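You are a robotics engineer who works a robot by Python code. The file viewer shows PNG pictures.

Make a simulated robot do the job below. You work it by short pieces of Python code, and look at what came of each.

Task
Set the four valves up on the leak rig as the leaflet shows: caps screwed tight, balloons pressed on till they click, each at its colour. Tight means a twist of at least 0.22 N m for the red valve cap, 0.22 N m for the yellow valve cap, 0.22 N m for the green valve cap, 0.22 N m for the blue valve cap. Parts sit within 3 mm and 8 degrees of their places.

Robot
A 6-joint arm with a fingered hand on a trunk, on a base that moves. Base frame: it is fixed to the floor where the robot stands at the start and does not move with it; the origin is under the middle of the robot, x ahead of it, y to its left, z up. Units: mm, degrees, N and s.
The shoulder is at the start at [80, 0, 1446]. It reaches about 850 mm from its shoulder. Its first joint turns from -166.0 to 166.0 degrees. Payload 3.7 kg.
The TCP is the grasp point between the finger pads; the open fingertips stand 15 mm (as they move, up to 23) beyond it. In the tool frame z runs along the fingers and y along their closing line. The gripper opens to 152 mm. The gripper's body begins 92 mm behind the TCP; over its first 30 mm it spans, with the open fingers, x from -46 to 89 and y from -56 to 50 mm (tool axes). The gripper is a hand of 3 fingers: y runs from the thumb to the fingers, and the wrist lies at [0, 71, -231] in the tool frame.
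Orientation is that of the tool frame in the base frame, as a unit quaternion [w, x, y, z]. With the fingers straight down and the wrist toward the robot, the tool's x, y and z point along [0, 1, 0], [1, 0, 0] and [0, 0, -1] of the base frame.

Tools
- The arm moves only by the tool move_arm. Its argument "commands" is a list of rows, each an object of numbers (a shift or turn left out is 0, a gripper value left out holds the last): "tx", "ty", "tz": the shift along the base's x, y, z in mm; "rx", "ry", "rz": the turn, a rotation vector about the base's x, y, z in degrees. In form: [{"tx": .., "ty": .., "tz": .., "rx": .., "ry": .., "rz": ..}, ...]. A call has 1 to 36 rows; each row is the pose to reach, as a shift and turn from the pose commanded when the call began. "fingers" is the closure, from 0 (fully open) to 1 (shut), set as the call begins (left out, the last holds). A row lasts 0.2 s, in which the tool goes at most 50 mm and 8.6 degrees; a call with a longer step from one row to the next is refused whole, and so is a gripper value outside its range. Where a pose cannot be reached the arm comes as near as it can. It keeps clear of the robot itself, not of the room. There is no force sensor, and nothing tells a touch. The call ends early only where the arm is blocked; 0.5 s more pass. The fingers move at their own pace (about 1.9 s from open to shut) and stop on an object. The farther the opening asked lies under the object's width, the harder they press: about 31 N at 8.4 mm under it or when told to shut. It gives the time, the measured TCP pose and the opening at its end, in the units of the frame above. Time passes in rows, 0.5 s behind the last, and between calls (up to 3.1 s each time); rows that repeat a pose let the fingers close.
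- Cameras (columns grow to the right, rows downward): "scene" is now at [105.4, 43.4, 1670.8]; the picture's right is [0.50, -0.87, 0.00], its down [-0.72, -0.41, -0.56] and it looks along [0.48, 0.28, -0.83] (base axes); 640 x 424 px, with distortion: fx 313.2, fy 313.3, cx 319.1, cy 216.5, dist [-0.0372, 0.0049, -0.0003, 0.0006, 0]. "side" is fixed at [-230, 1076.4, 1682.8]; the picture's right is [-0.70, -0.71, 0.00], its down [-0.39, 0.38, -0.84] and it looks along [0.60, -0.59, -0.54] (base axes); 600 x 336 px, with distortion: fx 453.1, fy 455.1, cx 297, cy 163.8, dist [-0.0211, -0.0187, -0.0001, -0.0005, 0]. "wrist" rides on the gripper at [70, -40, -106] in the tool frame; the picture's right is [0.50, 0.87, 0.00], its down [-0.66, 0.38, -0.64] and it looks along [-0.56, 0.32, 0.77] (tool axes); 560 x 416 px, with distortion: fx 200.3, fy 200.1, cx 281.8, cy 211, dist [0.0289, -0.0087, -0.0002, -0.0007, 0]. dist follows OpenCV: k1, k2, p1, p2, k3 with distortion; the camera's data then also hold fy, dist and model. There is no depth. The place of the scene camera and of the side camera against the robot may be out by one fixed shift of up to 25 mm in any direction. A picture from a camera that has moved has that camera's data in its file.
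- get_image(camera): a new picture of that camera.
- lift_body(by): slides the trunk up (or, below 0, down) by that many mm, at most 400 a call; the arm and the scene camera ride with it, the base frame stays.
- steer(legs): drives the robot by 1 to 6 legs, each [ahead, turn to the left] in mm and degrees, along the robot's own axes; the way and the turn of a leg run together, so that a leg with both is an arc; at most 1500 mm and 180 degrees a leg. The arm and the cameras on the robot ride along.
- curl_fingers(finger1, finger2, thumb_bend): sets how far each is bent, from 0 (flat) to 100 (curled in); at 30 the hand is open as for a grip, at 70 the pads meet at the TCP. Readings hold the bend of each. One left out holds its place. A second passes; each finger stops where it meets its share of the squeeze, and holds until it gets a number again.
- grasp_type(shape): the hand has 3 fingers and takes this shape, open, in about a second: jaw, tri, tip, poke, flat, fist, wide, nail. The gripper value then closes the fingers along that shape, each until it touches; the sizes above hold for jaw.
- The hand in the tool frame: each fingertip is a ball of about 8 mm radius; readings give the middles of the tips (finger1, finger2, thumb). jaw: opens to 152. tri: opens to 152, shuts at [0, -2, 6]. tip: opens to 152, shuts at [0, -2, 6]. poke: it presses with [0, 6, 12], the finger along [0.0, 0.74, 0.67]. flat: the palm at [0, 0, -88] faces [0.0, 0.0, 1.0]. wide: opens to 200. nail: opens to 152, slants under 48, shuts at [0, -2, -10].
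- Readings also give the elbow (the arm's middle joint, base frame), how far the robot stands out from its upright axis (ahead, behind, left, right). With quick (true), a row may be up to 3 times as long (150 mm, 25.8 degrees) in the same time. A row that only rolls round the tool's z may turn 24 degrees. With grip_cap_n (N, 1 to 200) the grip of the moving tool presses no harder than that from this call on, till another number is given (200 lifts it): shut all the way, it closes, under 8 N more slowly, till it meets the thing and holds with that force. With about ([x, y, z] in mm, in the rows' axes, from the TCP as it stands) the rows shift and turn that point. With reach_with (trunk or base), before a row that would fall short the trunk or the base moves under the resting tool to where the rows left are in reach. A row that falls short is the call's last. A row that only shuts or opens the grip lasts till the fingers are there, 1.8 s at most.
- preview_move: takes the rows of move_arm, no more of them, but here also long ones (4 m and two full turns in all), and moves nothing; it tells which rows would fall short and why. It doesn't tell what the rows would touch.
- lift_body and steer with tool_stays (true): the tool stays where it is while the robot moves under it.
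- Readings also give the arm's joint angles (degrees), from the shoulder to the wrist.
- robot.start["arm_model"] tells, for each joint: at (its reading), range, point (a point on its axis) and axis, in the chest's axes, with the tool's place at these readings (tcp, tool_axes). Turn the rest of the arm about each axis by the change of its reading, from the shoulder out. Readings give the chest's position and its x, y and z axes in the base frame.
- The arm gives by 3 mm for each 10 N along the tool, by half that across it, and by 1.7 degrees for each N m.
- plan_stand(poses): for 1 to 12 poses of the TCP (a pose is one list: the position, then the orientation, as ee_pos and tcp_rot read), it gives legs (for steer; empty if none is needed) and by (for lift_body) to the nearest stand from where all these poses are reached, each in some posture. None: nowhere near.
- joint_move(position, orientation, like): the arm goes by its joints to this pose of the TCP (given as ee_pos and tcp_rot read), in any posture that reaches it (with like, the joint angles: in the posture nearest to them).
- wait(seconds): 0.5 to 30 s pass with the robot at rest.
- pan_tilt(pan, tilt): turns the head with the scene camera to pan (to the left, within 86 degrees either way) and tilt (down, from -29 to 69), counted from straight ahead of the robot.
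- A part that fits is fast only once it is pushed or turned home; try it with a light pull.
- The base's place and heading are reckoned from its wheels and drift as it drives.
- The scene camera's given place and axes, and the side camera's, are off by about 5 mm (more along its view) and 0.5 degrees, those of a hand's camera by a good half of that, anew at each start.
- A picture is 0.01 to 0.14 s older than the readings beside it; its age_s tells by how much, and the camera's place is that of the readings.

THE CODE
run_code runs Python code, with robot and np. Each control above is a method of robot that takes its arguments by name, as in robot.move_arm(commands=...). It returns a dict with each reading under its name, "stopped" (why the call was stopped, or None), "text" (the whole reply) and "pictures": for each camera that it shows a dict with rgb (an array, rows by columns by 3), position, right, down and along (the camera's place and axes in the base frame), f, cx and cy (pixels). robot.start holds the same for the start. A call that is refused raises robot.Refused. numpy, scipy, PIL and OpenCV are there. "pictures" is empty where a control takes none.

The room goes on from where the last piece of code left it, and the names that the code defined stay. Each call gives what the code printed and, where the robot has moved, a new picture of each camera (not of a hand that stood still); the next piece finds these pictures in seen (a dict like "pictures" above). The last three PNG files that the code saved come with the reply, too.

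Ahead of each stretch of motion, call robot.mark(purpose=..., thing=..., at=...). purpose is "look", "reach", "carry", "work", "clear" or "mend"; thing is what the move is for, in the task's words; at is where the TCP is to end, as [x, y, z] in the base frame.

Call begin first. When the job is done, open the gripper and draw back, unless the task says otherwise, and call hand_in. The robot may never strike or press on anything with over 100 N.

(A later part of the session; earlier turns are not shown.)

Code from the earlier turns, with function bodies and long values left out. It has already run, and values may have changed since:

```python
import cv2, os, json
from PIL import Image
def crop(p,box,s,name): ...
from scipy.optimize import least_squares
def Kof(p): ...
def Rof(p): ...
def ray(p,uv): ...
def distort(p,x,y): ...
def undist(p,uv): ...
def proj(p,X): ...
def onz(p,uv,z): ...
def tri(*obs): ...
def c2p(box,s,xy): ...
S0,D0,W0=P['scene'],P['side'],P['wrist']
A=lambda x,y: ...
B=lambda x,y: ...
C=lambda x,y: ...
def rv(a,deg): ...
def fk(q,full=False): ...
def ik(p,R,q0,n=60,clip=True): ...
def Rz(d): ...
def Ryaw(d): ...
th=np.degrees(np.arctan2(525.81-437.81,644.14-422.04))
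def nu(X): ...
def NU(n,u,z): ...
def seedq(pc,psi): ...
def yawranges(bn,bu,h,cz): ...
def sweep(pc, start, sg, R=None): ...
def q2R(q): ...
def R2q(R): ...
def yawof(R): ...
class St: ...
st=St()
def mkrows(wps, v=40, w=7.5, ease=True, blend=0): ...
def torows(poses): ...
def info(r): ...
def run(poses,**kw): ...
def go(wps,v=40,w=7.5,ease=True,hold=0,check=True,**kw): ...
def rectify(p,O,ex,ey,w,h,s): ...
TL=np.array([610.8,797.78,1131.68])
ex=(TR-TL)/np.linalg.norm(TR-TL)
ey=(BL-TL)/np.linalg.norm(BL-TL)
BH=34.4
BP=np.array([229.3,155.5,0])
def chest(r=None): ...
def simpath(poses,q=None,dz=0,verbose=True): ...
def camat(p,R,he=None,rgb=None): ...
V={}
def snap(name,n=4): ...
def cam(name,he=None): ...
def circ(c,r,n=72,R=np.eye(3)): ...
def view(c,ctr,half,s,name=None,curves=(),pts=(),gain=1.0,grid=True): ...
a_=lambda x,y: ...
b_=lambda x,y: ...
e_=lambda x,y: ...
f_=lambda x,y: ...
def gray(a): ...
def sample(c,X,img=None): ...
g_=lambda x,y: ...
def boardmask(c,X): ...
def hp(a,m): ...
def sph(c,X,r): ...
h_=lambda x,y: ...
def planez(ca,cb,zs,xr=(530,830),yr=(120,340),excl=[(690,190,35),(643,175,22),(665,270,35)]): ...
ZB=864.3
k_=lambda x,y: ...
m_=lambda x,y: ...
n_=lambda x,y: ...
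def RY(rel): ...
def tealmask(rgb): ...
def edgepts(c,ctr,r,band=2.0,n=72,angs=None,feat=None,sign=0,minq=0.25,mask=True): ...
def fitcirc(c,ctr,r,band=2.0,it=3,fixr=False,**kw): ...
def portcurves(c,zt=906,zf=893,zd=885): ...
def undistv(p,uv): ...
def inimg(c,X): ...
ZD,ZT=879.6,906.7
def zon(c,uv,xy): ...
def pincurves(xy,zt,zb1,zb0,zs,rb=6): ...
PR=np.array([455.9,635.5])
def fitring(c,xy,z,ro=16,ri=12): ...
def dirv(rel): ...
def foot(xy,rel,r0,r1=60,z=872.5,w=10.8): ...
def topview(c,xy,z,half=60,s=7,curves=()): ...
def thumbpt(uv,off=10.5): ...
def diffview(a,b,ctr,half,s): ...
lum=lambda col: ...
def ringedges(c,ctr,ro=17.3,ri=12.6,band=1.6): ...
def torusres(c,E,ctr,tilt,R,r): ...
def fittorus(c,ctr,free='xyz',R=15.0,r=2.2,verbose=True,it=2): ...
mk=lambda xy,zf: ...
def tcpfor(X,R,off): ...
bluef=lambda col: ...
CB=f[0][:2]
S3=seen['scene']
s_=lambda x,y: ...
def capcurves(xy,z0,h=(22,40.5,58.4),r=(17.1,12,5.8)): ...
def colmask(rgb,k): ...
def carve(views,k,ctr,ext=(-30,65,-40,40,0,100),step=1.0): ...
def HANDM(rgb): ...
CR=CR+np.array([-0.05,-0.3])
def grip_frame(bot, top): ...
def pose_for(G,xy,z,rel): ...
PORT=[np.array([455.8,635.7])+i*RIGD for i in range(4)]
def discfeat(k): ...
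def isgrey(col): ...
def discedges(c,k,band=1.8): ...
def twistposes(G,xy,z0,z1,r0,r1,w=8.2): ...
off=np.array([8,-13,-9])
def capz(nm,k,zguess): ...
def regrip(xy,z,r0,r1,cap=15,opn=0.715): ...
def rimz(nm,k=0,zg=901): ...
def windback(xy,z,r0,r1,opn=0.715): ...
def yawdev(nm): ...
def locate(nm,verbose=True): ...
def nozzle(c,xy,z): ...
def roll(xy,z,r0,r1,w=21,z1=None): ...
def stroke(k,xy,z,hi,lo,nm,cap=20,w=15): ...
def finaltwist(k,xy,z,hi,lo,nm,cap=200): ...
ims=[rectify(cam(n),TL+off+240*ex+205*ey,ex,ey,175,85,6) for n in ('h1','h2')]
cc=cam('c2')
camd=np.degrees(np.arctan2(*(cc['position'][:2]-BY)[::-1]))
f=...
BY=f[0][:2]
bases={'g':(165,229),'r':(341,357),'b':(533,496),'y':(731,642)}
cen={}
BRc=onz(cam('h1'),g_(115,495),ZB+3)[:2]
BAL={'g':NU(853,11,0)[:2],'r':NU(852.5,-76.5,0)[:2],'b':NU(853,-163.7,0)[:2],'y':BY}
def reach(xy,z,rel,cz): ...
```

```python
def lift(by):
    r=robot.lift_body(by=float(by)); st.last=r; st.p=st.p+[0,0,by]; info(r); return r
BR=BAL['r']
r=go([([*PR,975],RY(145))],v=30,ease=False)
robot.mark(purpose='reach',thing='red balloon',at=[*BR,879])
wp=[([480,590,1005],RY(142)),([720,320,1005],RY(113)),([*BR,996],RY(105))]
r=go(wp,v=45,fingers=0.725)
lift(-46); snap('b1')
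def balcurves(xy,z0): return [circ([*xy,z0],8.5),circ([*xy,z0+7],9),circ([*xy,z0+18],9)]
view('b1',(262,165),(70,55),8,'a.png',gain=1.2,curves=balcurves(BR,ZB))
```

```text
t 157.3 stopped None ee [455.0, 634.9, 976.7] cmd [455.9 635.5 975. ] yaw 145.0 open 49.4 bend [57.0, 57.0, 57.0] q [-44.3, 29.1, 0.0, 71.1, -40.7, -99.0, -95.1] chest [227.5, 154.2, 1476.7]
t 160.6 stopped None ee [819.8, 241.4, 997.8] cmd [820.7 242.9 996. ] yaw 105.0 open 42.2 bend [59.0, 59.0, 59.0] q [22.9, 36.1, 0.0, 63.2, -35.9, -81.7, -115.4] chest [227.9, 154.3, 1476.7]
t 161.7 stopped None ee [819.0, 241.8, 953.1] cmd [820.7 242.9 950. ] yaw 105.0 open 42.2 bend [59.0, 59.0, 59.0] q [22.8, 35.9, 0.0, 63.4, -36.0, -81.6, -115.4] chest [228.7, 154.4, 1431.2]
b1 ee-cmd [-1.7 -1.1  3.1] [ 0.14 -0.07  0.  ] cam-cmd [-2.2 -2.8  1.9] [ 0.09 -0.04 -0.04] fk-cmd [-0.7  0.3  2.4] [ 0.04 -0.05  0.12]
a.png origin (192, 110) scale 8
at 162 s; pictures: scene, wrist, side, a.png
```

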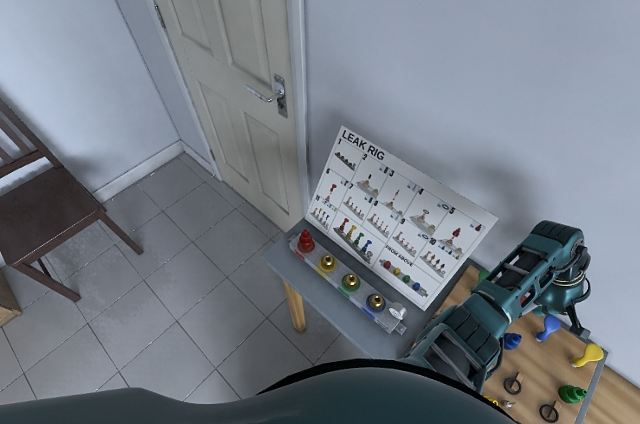

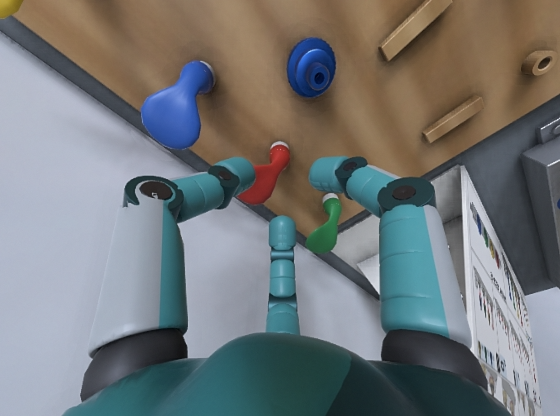

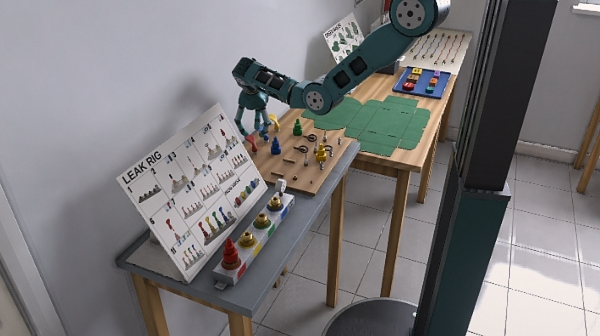

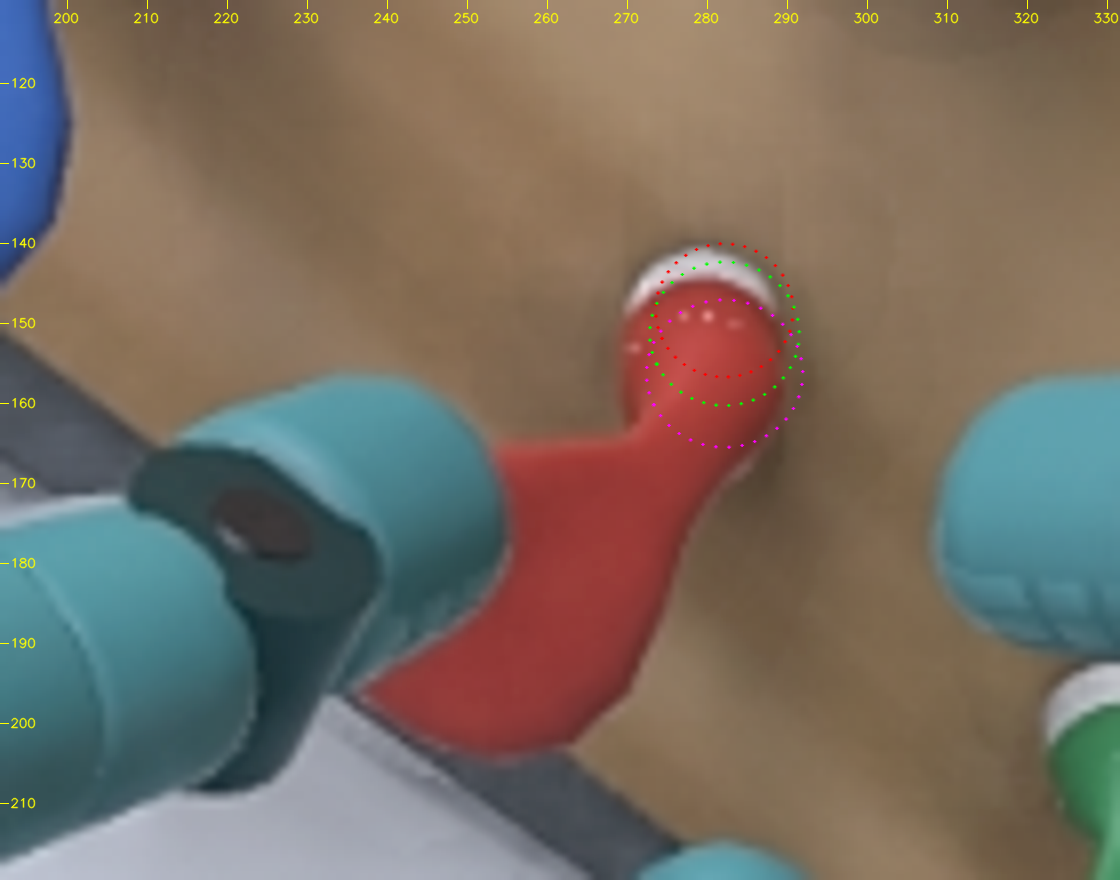

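```python
whitef=lambda col:(col[...,0]-col[...,2])/(col.sum(-1)+20)*100
def collar(c,xy,z=None,r=8.5):
    z=ZB if z is None else z
    camd=np.degrees(np.arctan2(*(c['position'][:2]-xy)[::-1]))
    return fitcirc(c,[*xy,z],r,3.5,angs=camd+np.arange(-75,76,5),feat=lambda col:-col.min(-1),sign=1,fixr=True,it=4)
cb=cam('b1')
f=collar(cb,onz(cb,(279.3,149),ZB)[:2]);print('red',f,nu(f[0]));BAL['r']=f[0][:2]
f=collar(cb,BAL['b']);print('blue',f,nu(f[0]));BAL['b']=f[0][:2]
f=collar(cb,BAL['g']);print('green',f,nu(f[0]));BAL['g']=f[0][:2]
def shifted(p,obs):
    def res(t):
        q=dict(p);q['position']=np.array(p['position'])+t
        return np.r_[np.concatenate([proj(q,X)-uv for X,uv in obs]),t/20]
    s=least_squares(res,np.zeros(3));q=dict(p);q['position']=np.array(p['position'])+s.x;print('shift',s.x,np.abs(s.fun).max());return q
Sx=shifted(S3,[([*BAL[k],ZB+5],s_(*bases[k])) for k in 'grby']+[([*CB,ZB+58.4],s_(413,487)),([*CR,ZB+58.4],s_(606,600))])
t_=lambda x,y:c2p((235,105),14,(x,y))
Dx=shifted(D0,[([*BAL['r'],ZB+4],t_(275,660)),([*BAL['b'],ZB+4],t_(440,500)),([*BAL['y'],ZB+4],t_(583,345)),([*CB,ZB+58.4],t_(565,447)),([*CR,ZB+58.4],t_(657,303)),([*PORT[0],ZT],B(627,822)),([*PORT[3],ZT],B(853,541))])
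def flapR(yaw,tilt): return Rz(th+yaw)@rv(np.array([0,-1.,0]),tilt)
def flapobs(c,k,xy,yaw,z0=None,up=4):
    z0=ZB if z0 is None else z0
    ctr=np.array([*xy,z0])+Rz(th+yaw)@[26,0,48];uv=proj(c,ctr);neck=proj(c,np.array([*xy,z0])+Rz(th+yaw)@[4,0,32])
    sc=c['f']/((ctr-c['position'])@Rof(c)[2]);rad=int(45*sc)+3
    x0,y0=max(0,int(uv[0])-rad),max(0,int(uv[1])-rad);im=c['rgb'][y0:int(uv[1])+rad,x0:int(uv[0])+rad]
    im=cv2.resize(im,None,fx=up,fy=up,interpolation=cv2.INTER_CUBIC);a=im.astype(float);r,g,b=a[...,0],a[...,1],a[...,2];s=a.sum(-1)+1
    F={'g':(2*g-r-b)/s,'r':(2*r-g-b)/s,'b':(2*b-r-g)/s,'y':(r+g-2*b)/s}[k]
    cu=((uv-[x0,y0]+.5)*up).astype(int);cu=np.clip(cu,0,[im.shape[1]-1,im.shape[0]-1])
    fin=np.percentile(F[max(0,cu[1]-8):cu[1]+8,max(0,cu[0]-8):cu[0]+8],70)
    m=(F>{'g':.5,'r':.6,'b':.62,'y':.66}[k]*fin).astype(np.uint8)
    n,lab=cv2.connectedComponents(m);l=lab[cu[1],cu[0]]
    if l==0: return np.zeros((0,2))
    cs=max(cv2.findContours((lab==l).astype(np.uint8),cv2.RETR_EXTERNAL,cv2.CHAIN_APPROX_NONE)[0],key=len)[:,0]
    hm=cv2.dilate(HANDM(im),np.ones((4*up,4*up)))>0 if c['f']<250 else np.zeros(m.shape,bool)
    ok=~hm[cs[:,1],cs[:,0]]&(cs.min(1)>3)&(cs[:,0]<im.shape[1]-4)&(cs[:,1]<im.shape[0]-4)
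    p=(cs+.5)/up-.5+[x0,y0];d=(uv-neck)/np.linalg.norm(uv-neck)
    ok&=((p-uv)@d>-2*sc)
    p=p[ok];return p[np.linspace(0,len(p)-1,min(30,len(p))).astype(int)] if len(p) else p
YAW0={'g':5,'r':-16,'b':10,'y':-12}
OBS=[]
for nm,ks in [('h1','g'),('h2','g'),('n1','g'),('r1','g'),('r5','g'),('b1','grb'),('c1','yb'),('c2','yb'),(Sx,'grby'),(Dx,'rby')]:
    c=cam(nm) if isinstance(nm,str) else nm
    for k in ks:
        p=flapobs(c,k,BAL[k],YAW0[k])
        if len(p): D=undistv(c,p)@Rof(c);OBS.append((nm if isinstance(nm,str) else 'fix',k,np.array(c['position']),D/np.linalg.norm(D,axis=1)[:,None]))
def flapres(sh,yaw,xy,z0,o,D):
    ctr=np.array([*xy,z0])+Rz(th+yaw)@[sh[0],0,sh[1]];R=flapR(yaw,sh[2]);ax=np.array(sh[3:6])
    o2=(o-ctr)@R/ax;D2=D@R/ax;D2/=np.linalg.norm(D2,axis=1)[:,None];P=o2-(D2@o2)[:,None]*D2;d=np.linalg.norm(P,axis=1)
    return (d-1)/np.linalg.norm(P/d[:,None]/ax,axis=1)
def resall(x): return np.concatenate([flapres(x[:6],x[6+'grby'.index(k)],BAL[k],ZB,o,D) for _,k,o,D in OBS])
s=least_squares(resall,[26,48,30,20,18,3,5,-16,10,-12],loss='soft_l1',f_scale=0.6);SH=s.x[:6];print(s.x,np.median(abs(s.fun)))
LEAN=dict(zip('grby',s.x[6:]))
for nm,k,o,D in OBS: e=flapres(SH,LEAN[k],BAL[k],ZB,o,D);print(nm,k,len(e),e.mean().round(1),e.std().round(1),end=' | ')
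```

```text
red (array([823.542, 242.404, 864.3  ]), 8.5, 31, 0.17) [854.925 -77.999 864.3  ]
blue (array([853.757, 163.083, 864.3  ]), 8.5, 30, 0.12) [ 853.798 -162.872  864.3  ]
green (array([793.102, 321.656, 864.3  ]), 8.5, 17, 0.07) [855.819   6.893 864.3  ]
shift [ 13.384 -10.704  -9.64 ] 1.1152781749364635
shift [-5.708  2.52   5.037] 2.1256180470955996
[ 26.034  48.896   7.965  17.899  17.404  -0.018  10.002 -16.31   12.561  -6.424] 0.6003867608630213
b1 g 30 -0.6 0.5 | b1 r 30 -1.0 1.0 | b1 b 30 -0.5 0.8 | c1 y 30 0.1 0.6 | c1 b 30 -0.2 0.6 | c2 y 30 0.3 0.3 | c2 b 30 0.3 0.5 | fix g 30 0.8 0.7 | fix r 30 -0.4 0.6 | fix b 30 1.4 1.6 | fix y 30 0.7 1.2 | fix r 30 -0.4 0.8 | fix b 30 -0.0 1.0 | fix y 30 -0.4 1.0 |
at 162 s; pictures: none, as the robot has not moved
```

```python
BR=BAL['r'];lr=LEAN['r'];rel=120+lr
r=go([([*(BR-5*dirv(lr)),935],RY(rel)),([*(BR-5*dirv(lr)),905],RY(rel)),([*(BR-2*dirv(lr)),896],RY(rel))],v=[20,20,12],fingers=0.685); snap('b2')
c=cam('b2');f=collar(c,BR);print(f)
view('b2',(262,195),(70,60),8,'a.png',gain=1.2,curves=balcurves(f[0][:2],ZB))
```

```text
t 163.2 stopped None ee [819.7, 240.8, 897.4] cmd [821.6 242.2 896. ] yaw 103.6 open 48.1 bend [58.0, 57.0, 57.0] q [22.8, 37.6, 0.0, 48.3, -38.2, -71.8, -105.8] chest [228.8, 154.5, 1431.2]
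b2 ee-cmd [-1.9 -1.4  1.4] [ 0.14 -0.07 -0.14] cam-cmd [-1.1 -1.5  1.1] [ 0.19 -0.11 -0.22] fk-cmd [-0.9  0.6  1.8] [ 0.14 -0.07 -0.13]
(array([823.833, 242.255, 864.3  ]), 8.5, 31, 0.17)
a.png origin (192, 135) scale 8
at 163 s; pictures: scene, wrist, side, a.png
```

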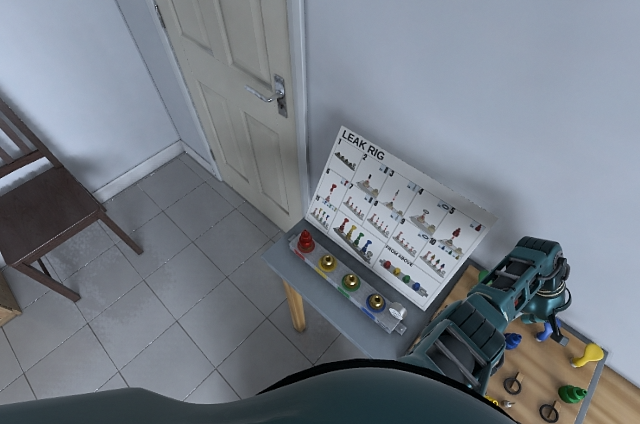

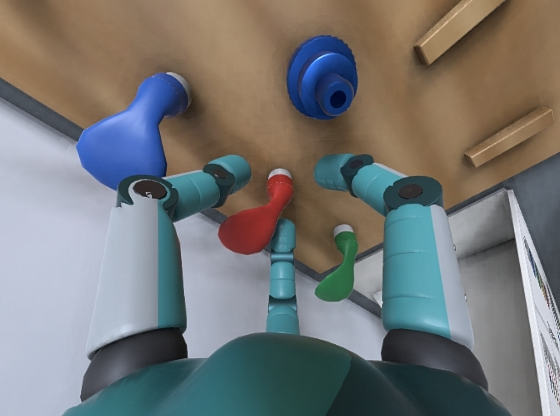

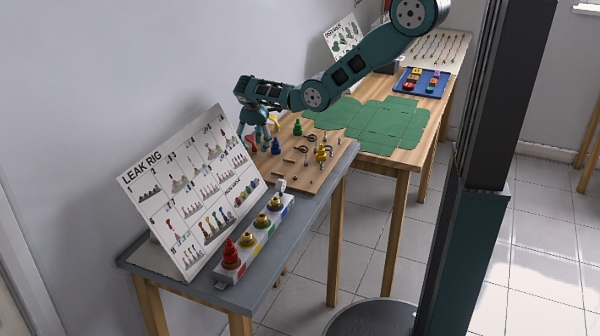

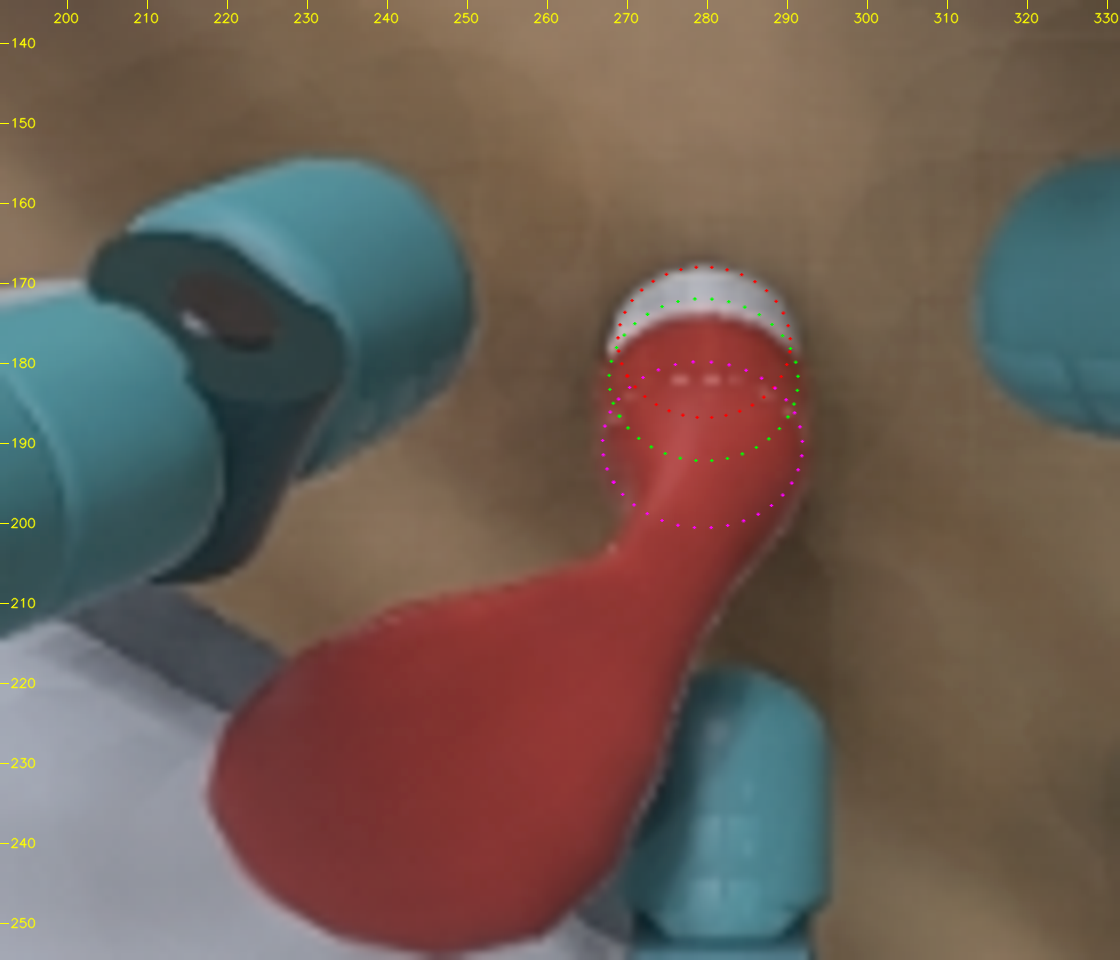

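```python
BRg=np.array([824.2,243.0])
r=go([([*BRg,882],st.R)],v=8,fingers=0.80); snap('b3')
c=cam('b3');f=collar(c,BRg,r=8.8);print(f)
def balcurves(xy,z0): return [circ([*xy,z0],8.8),circ([*xy,z0+10],9),circ([*xy,z0+21],9)]
a=view('b3',(255,220),(55,60),6,gain=1.2,curves=balcurves(BRg,ZB))
r=run([(st.p,st.R)]*2,fingers=1.0,grip_cap_n=7); snap('b4'); print(r['fingertips'])
Image.fromarray(np.hstack([a,view('b4',(255,220),(55,60),6,gain=1.2,curves=balcurves(BRg,ZB))])).save('a.png')
```

```text
t 164.3 stopped None ee [823.2, 242.7, 882.4] cmd [824.2 243.  882. ] yaw 103.6 open 29.2 bend [65.0, 65.0, 62.0] q [22.7, 39.7, 0.0, 41.1, -39.4, -67.8, -102.3] chest [229.1, 154.7, 1431.2]
b3 ee-cmd [-1.  -0.3  0.4] [ 0.18 -0.18 -0.14] cam-cmd [-1.5 -0.3  0.7] [ 0.09 -0.06 -0.08] fk-cmd [-0.3  1.5  1.9] [ 0.16 -0.14 -0.09]
(array([822.631, 241.86 , 864.3  ]), 8.8, 25, 0.09)
t 165.8 stopped None ee [822.7, 242.5, 882.3] cmd [824.2 243.  882. ] yaw 103.6 open 14.0 bend [67.0, 65.0, 67.0] q [22.8, 39.6, 0.0, 41.2, -39.4, -67.8, -102.4] chest [228.9, 154.7, 1431.2]
b4 ee-cmd [-1.5 -0.5  0.3] [ 0.14 -0.07 -0.14] cam-cmd [-1.9 -0.6  0.6] [ 0.11 -0.03 -0.09] fk-cmd [-0.7  0.4  1.5] [ 0.12 -0.09 -0.11]
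[[13.0, 7.9, 6.6], [-14.9, 9.2, 5.8], [-0.9, -13.9, 6.5]]
at 166 s; pictures: scene, wrist, side, a.png
```

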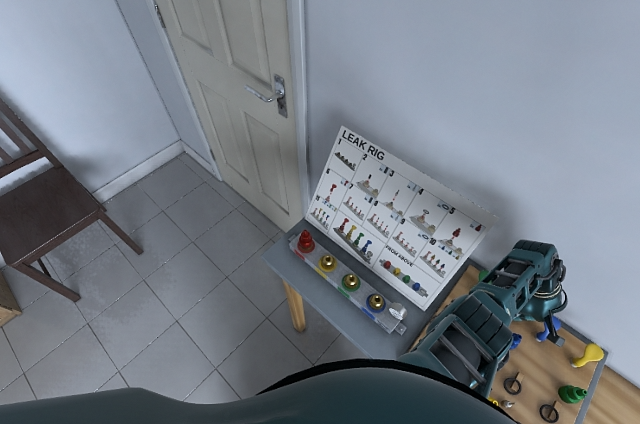

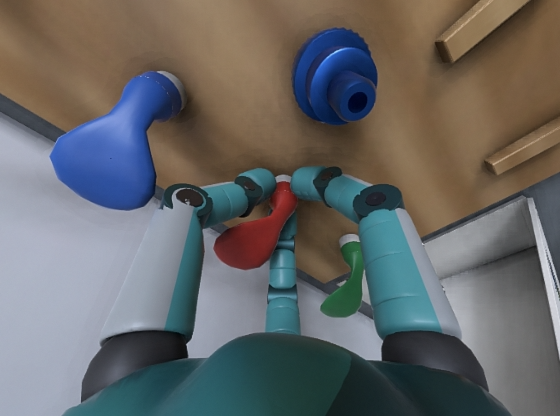

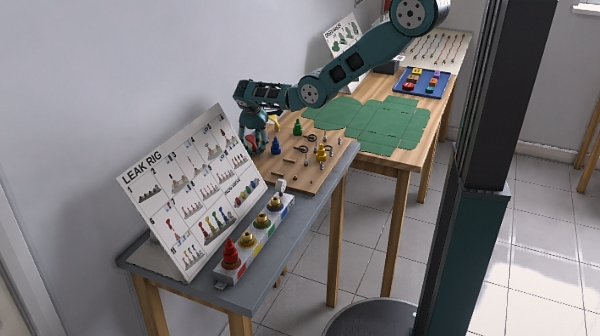

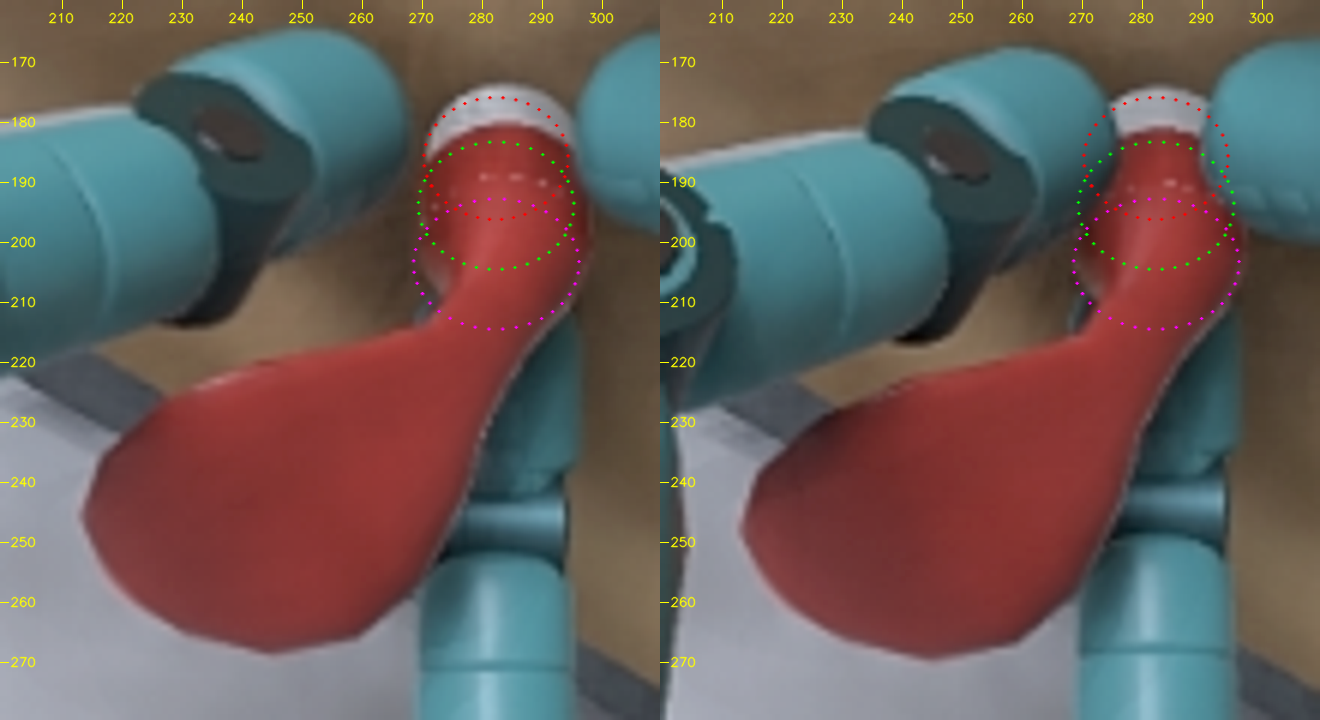

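```python
robot.mark(purpose='carry',thing='red balloon onto the red cap',at=[*PR,955])
r=go([([*BRg,910],st.R)],v=14,grip_cap_n=25)
lift(46)
wp=[([790,275,988],RY(107)),(NU(700,220,988),RY(118)),(NU(672,380,986),RY(120)),([*PORT[0],982],RY(120))]
simpath(mkrows(wp))
r=go(wp,v=[35,45,45,30]); snap('b5'); print(r['fingertips']); x,c=locate('b5'); capz('b5',0,896.8)
view('b5',(262,195),(60,80),6,'a.png',gain=1.2,curves=balcurves(st.p[:2],st.p[2]-17.7))
```

```text
t 166.8 stopped None ee [821.5, 240.7, 911.1] cmd [824.2 243.  910. ] yaw 103.6 open 15.0 bend [68.0, 65.0, 67.0] q [22.8, 37.6, 0.0, 51.3, -37.7, -74.2, -107.7] chest [229.0, 154.6, 1431.2]
t 168.0 stopped None ee [821.3, 241.2, 956.4] cmd [824.2 243.  956. ] yaw 103.6 open 14.9 bend [68.0, 65.0, 67.0] q [22.8, 37.7, 0.0, 51.1, -37.7, -74.1, -107.7] chest [228.8, 154.3, 1477.6]
bad [] min [ -43.   15.    0.   59.  -43. -113. -114.] max [ 21.  35.   0.  96. -37. -78. -73.] end [ -43.   35.    0.   61.  -38. -111.  -73.]
t 171.5 stopped None ee [453.3, 634.7, 982.7] cmd [455.8 635.7 982. ] yaw 119.8 open 14.3 bend [68.0, 66.0, 67.0] q [-43.4, 35.3, 0.0, 61.3, -38.3, -111.8, -73.6] chest [227.2, 153.4, 1477.6]
b5 ee-cmd [-2.5 -1.   0.7] [ 0.1   0.05 -0.18] cam-cmd [-3.2 -0.9  0.9] [-0.01  0.03 -0.15] fk-cmd [-2.1 -0.4  1.9] [-0.03  0.08 -0.06]
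[[10.8, 7.6, 4.4], [-15.3, 8.2, 6.1], [0.4, -12.7, 5.0]]
b5 dev [-0.47  0.61 -0.47] rot [0.05 0.04 0.03] [(0, 84), (1, 120)] res 0.28
b5 dev [-0.47  0.61 -0.47] rot [0.05 0.04 0.03] [(0, 84), (1, 120)] res 0.28
  nozzle px [280.4 179.9] r 0.63 cap bottom z 897.34 miss 0.8
a.png origin (202, 115) scale 6
at 171 s; pictures: scene, wrist, side, a.png
```

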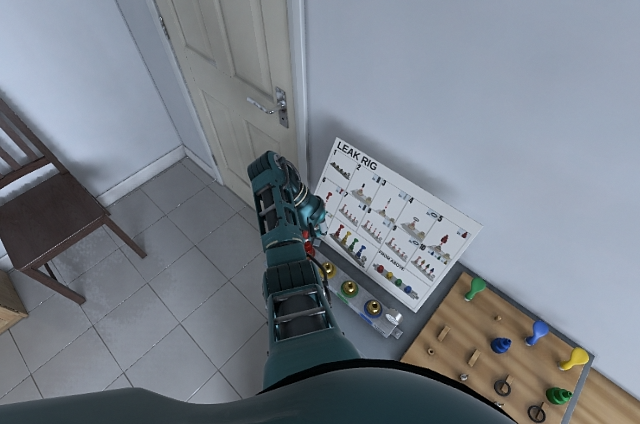

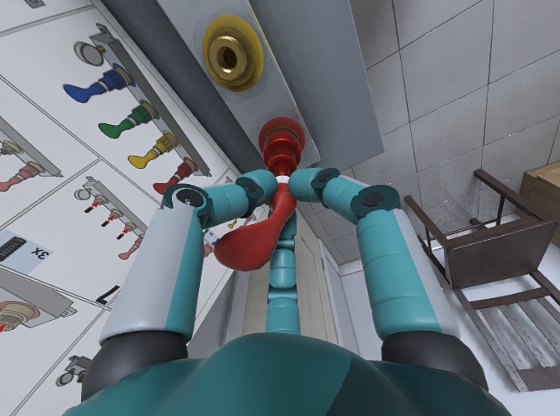

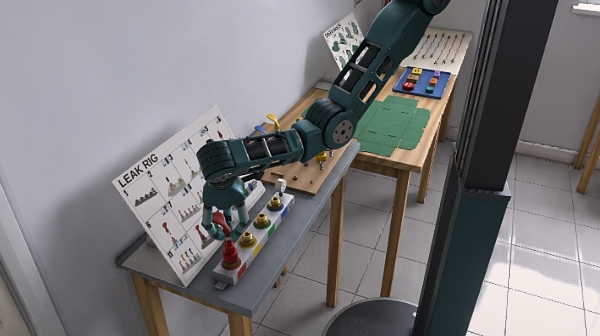

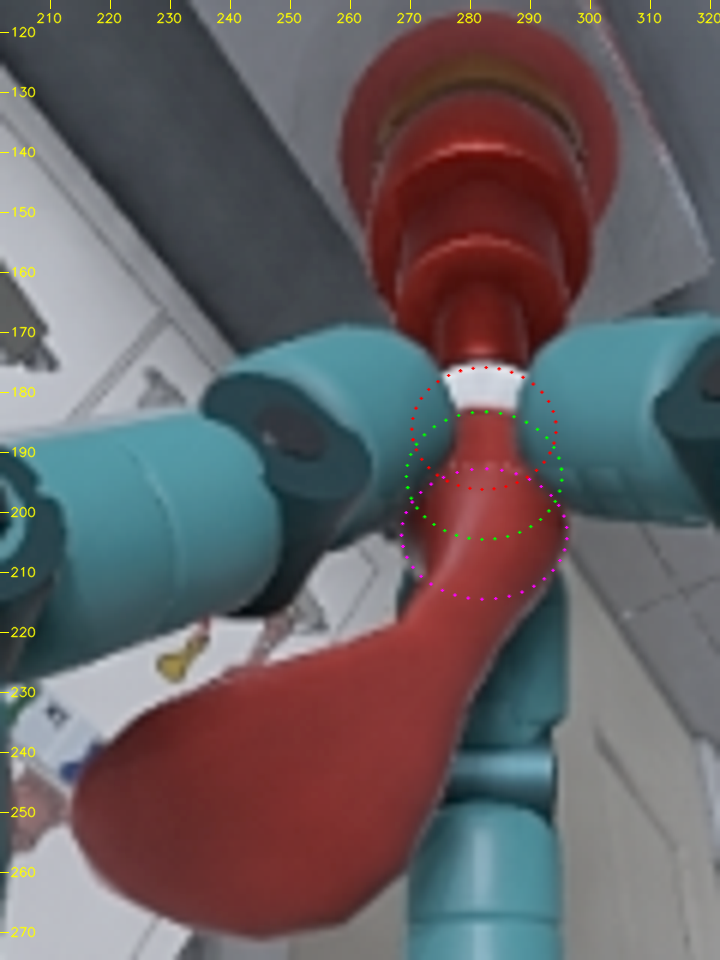

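```python
robot.mark(purpose='work',thing='red balloon: press on till it clicks',at=[*PR,952])
Pb=np.array([456.25,635.6])
r=go([([*Pb,974],st.R),([*Pb,956],st.R)],v=[8,5]); snap('b6'); x,c=locate('b6'); print(r['fingertips'])
view(c,(262,200),(60,75),6,'a.png',gain=1.2,curves=balcurves(PORT[0],st.p[2]+x[2]-16.5)+[circ([*PORT[0],937.2],12)])
```

```text
t 173.2 stopped None ee [452.9, 632.4, 959.4] cmd [456.2 635.6 956. ] yaw 119.8 open 14.2 bend [68.0, 66.0, 67.0] q [-43.3, 35.9, 0.0, 54.8, -36.9, -107.1, -69.9] chest [227.7, 151.8, 1477.2]
b6 ee-cmd [-3.4 -3.2  3.4] [ 0.05  0.15 -0.18] cam-cmd [-3.7 -2.5  2.7] [ 0.06  0.19 -0.22] fk-cmd [-2.2  0.3  2.7] [-0.05  0.25 -0.05]
b6 dev [-0.9  -0.32  1.3 ] rot [0.06 0.17 0.04] [(0, 96), (1, 120)] res 0.31
[[10.6, 5.9, 4.3], [-13.8, 7.7, 5.6], [0.4, -12.7, 5.0]]
a.png origin (202, 125) scale 6
at 173 s; pictures: scene, wrist, side, a.png
```

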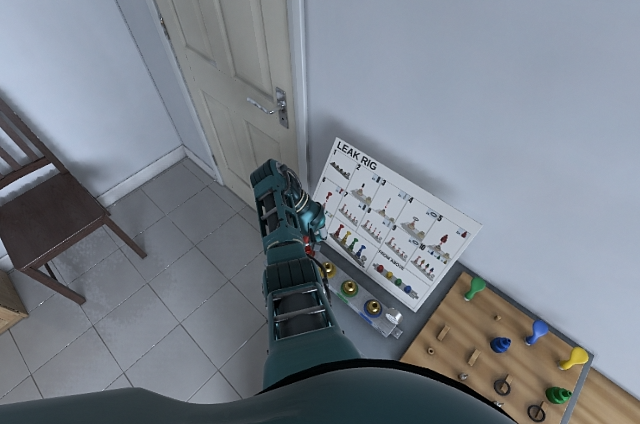

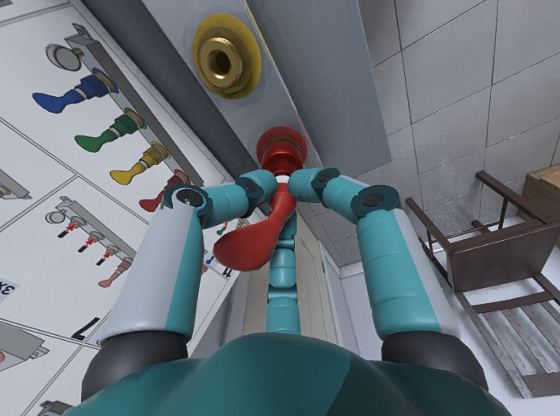

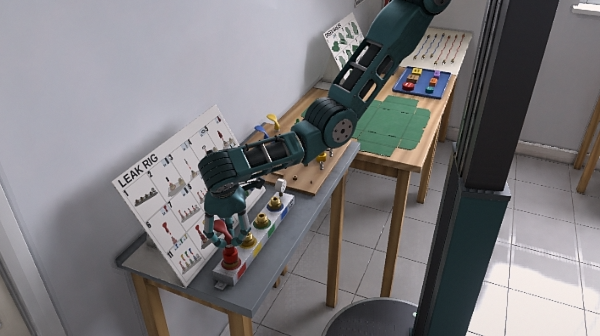

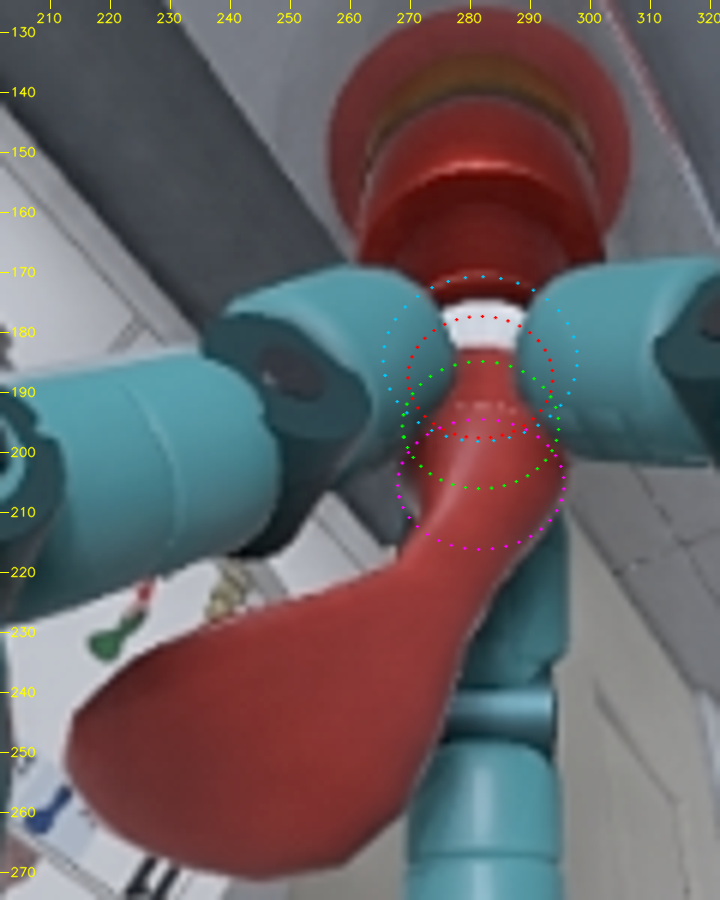

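```python
def profile(nm,x0=279,x1=285,y0=120,y1=200):
    a=V[nm]['rgb'][y0:y1,x0:x1].astype(float).mean(1); return a
def collaredge(nm,k,zg=937.2):
    x,c=locate(nm); d=c['position'][:2]-PORT[k]; a0=np.degrees(np.arctan2(d[1],d[0]))
    out=[]
    for z,rr,sg in ((zg,8.8,-1),(zg+10,9,1)):
        E=edgepts(c,[*PORT[k],z],rr,3.5,angs=a0+np.arange(-16,17,2),feat=lambda col:col.min(-1),sign=sg,mask=False,minq=0)
        r_=np.median(np.hypot(*(E[:,:2]-PORT[k]).T)); sl=(np.linalg.norm(d)-rr)/(c['position'][2]-z)
        out.append(round(float(z-(r_-rr)/sl),2))
    print('   collar bottom z',out[0],'white top z',out[1]); return out
collaredge('b5',0,963);collaredge('b6',0)
r=go([([*Pb,951],st.R)],v=2.5); snap('b7'); collaredge('b7',0); print(r['fingertips'])
Image.fromarray(np.hstack([view(n,(275,195),(40,75),6,gain=1.2) for n in ('b6','b7')])).save('a.png')
```

```text
b5 dev [-0.47  0.61 -0.47] rot [0.05 0.04 0.03] [(0, 84), (1, 120)] res 0.28
   collar bottom z 963.87 white top z 973.64
b6 dev [-0.9  -0.32  1.3 ] rot [0.06 0.17 0.04] [(0, 96), (1, 120)] res 0.31
   collar bottom z 937.03 white top z 947.68
t 174.3 stopped None ee [452.7, 633.8, 957.1] cmd [456.2 635.6 951. ] yaw 119.8 open 14.5 bend [68.0, 67.0, 67.0] q [-43.3, 36.0, 0.0, 54.0, -36.9, -106.5, -69.4] chest [227.5, 152.4, 1475.8]
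b7 ee-cmd [-3.6 -1.8  6.1] [ 0.15 -0.05 -0.18] cam-cmd [-4.5 -3.7  5.6] [ 0.14  0.1  -0.17] fk-cmd [-1.6  0.4  3.6] [-0.01  0.1  -0.08]
b7 dev [-0.84 -0.5   4.32] rot [ 0.15  0.03 -0.03] [(0, 94), (1, 120)] res 0.31
   collar bottom z 936.01 white top z 945.63
[[11.0, 6.8, 4.4], [-13.6, 7.2, 5.9], [0.4, -12.7, 5.0]]
at 174 s; pictures: scene, wrist, side, a.png
```

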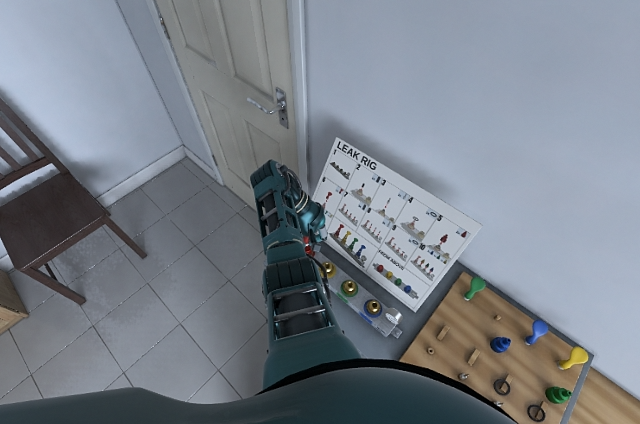

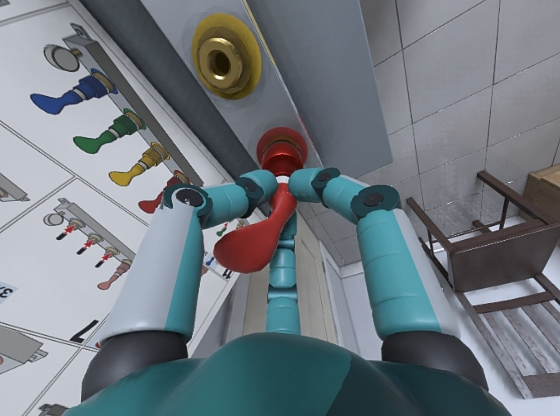

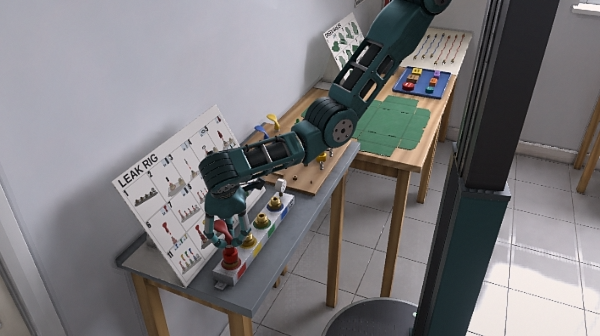

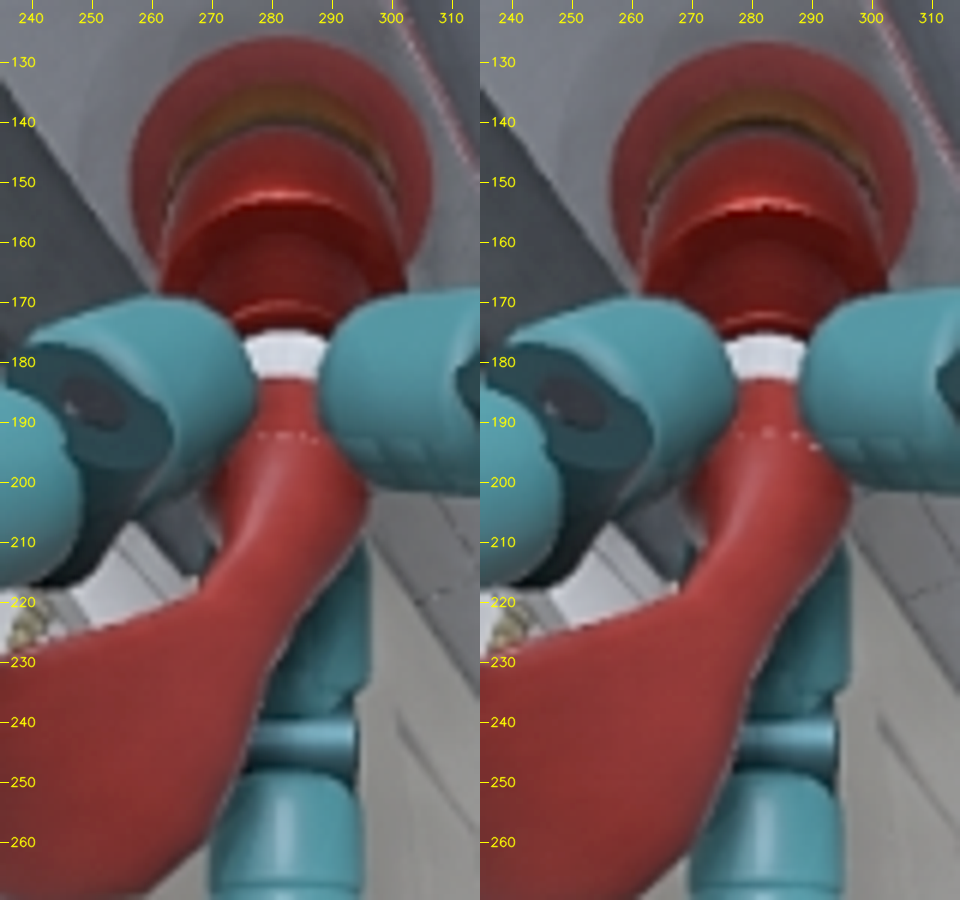

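```python
robot.mark(purpose='work',thing='red balloon: light pull to check',at=[*PR,958])
r=go([([*Pb,958.3],st.R)],v=3); snap('b8'); collaredge('b8',0); print(r['fingertips'])
Image.fromarray(np.hstack([view(n,(275,195),(40,75),6,gain=1.2) for n in ('b6','b7','b8')])).save('a.png')
```

```text
t 175.6 stopped None ee [452.7, 633.2, 957.7] cmd [456.2 635.6 958.3] yaw 119.8 open 14.9 bend [68.0, 66.0, 66.0] q [-43.3, 35.6, 0.0, 55.3, -36.9, -107.3, -70.0] chest [228.8, 152.9, 1476.3]
b8 ee-cmd [-3.6 -2.4 -0.6] [ 0.    0.26 -0.18] cam-cmd [-3.3 -2.7 -1.4] [ 0.03  0.23 -0.04] fk-cmd [-2.6 -1.  -0.8] [-0.06  0.28 -0.1 ]
b8 dev [-0.86 -0.6  -2.04] rot [0.02 0.25 0.05] [(0, 94), (1, 120)] res 0.31
   collar bottom z 935.47 white top z 945.29
[[11.0, 6.8, 4.4], [-13.6, 7.2, 5.9], [0.4, -12.7, 5.0]]
at 176 s; pictures: scene, wrist, side, a.png
```

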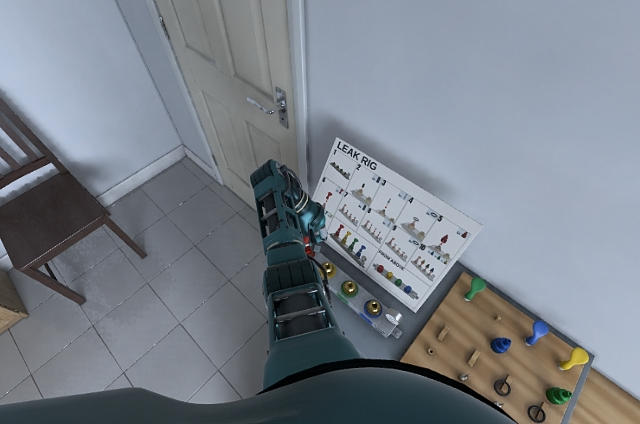

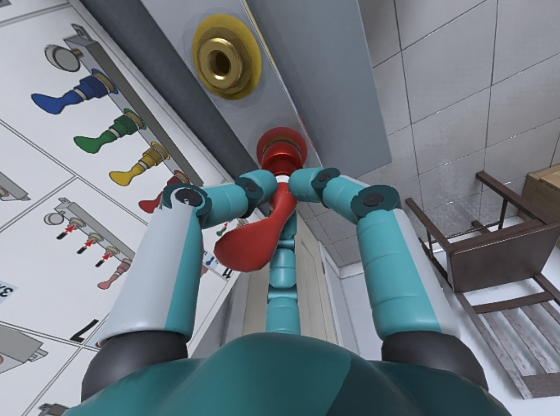

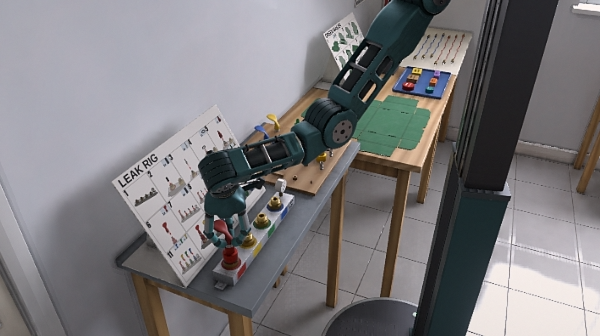

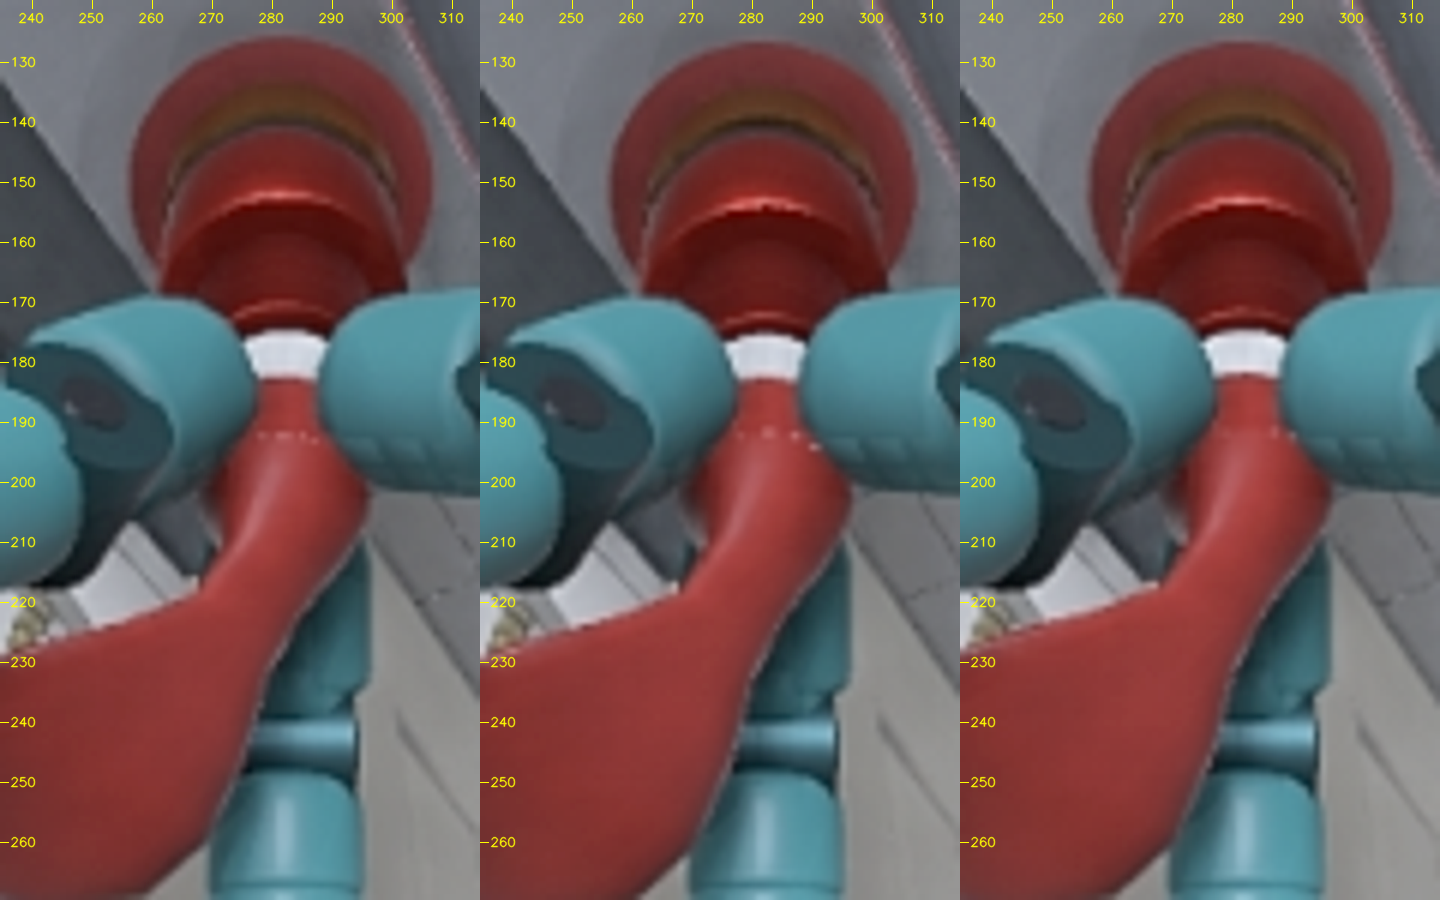

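```python
r=go([([*Pb,960],st.R)],v=3); snap('b9'); collaredge('b9',0); print(r['fingertips'])
```

```text
t 176.3 stopped None ee [452.7, 633.2, 957.9] cmd [456.2 635.6 960. ] yaw 119.9 open 14.7 bend [68.0, 66.0, 66.0] q [-43.3, 35.6, 0.0, 55.4, -36.9, -107.4, -70.1] chest [229.0, 153.3, 1476.3]
b9 ee-cmd [-3.6 -2.4 -2.1] [-0.15  0.31 -0.07] cam-cmd [-3.3 -2.6 -2.8] [-0.03  0.28 -0.03] fk-cmd [-2.7 -1.1 -2.1] [-0.09  0.32 -0.08]
b9 dev [-0.83 -0.51 -3.52] rot [-0.09  0.3   0.05] [(0, 94), (1, 120)] res 0.32
   collar bottom z 935.81 white top z 945.43
[[11.7, 6.5, 5.1], [-13.6, 7.2, 5.9], [0.4, -12.7, 5.0]]
at 176 s; pictures: scene, wrist, side
```

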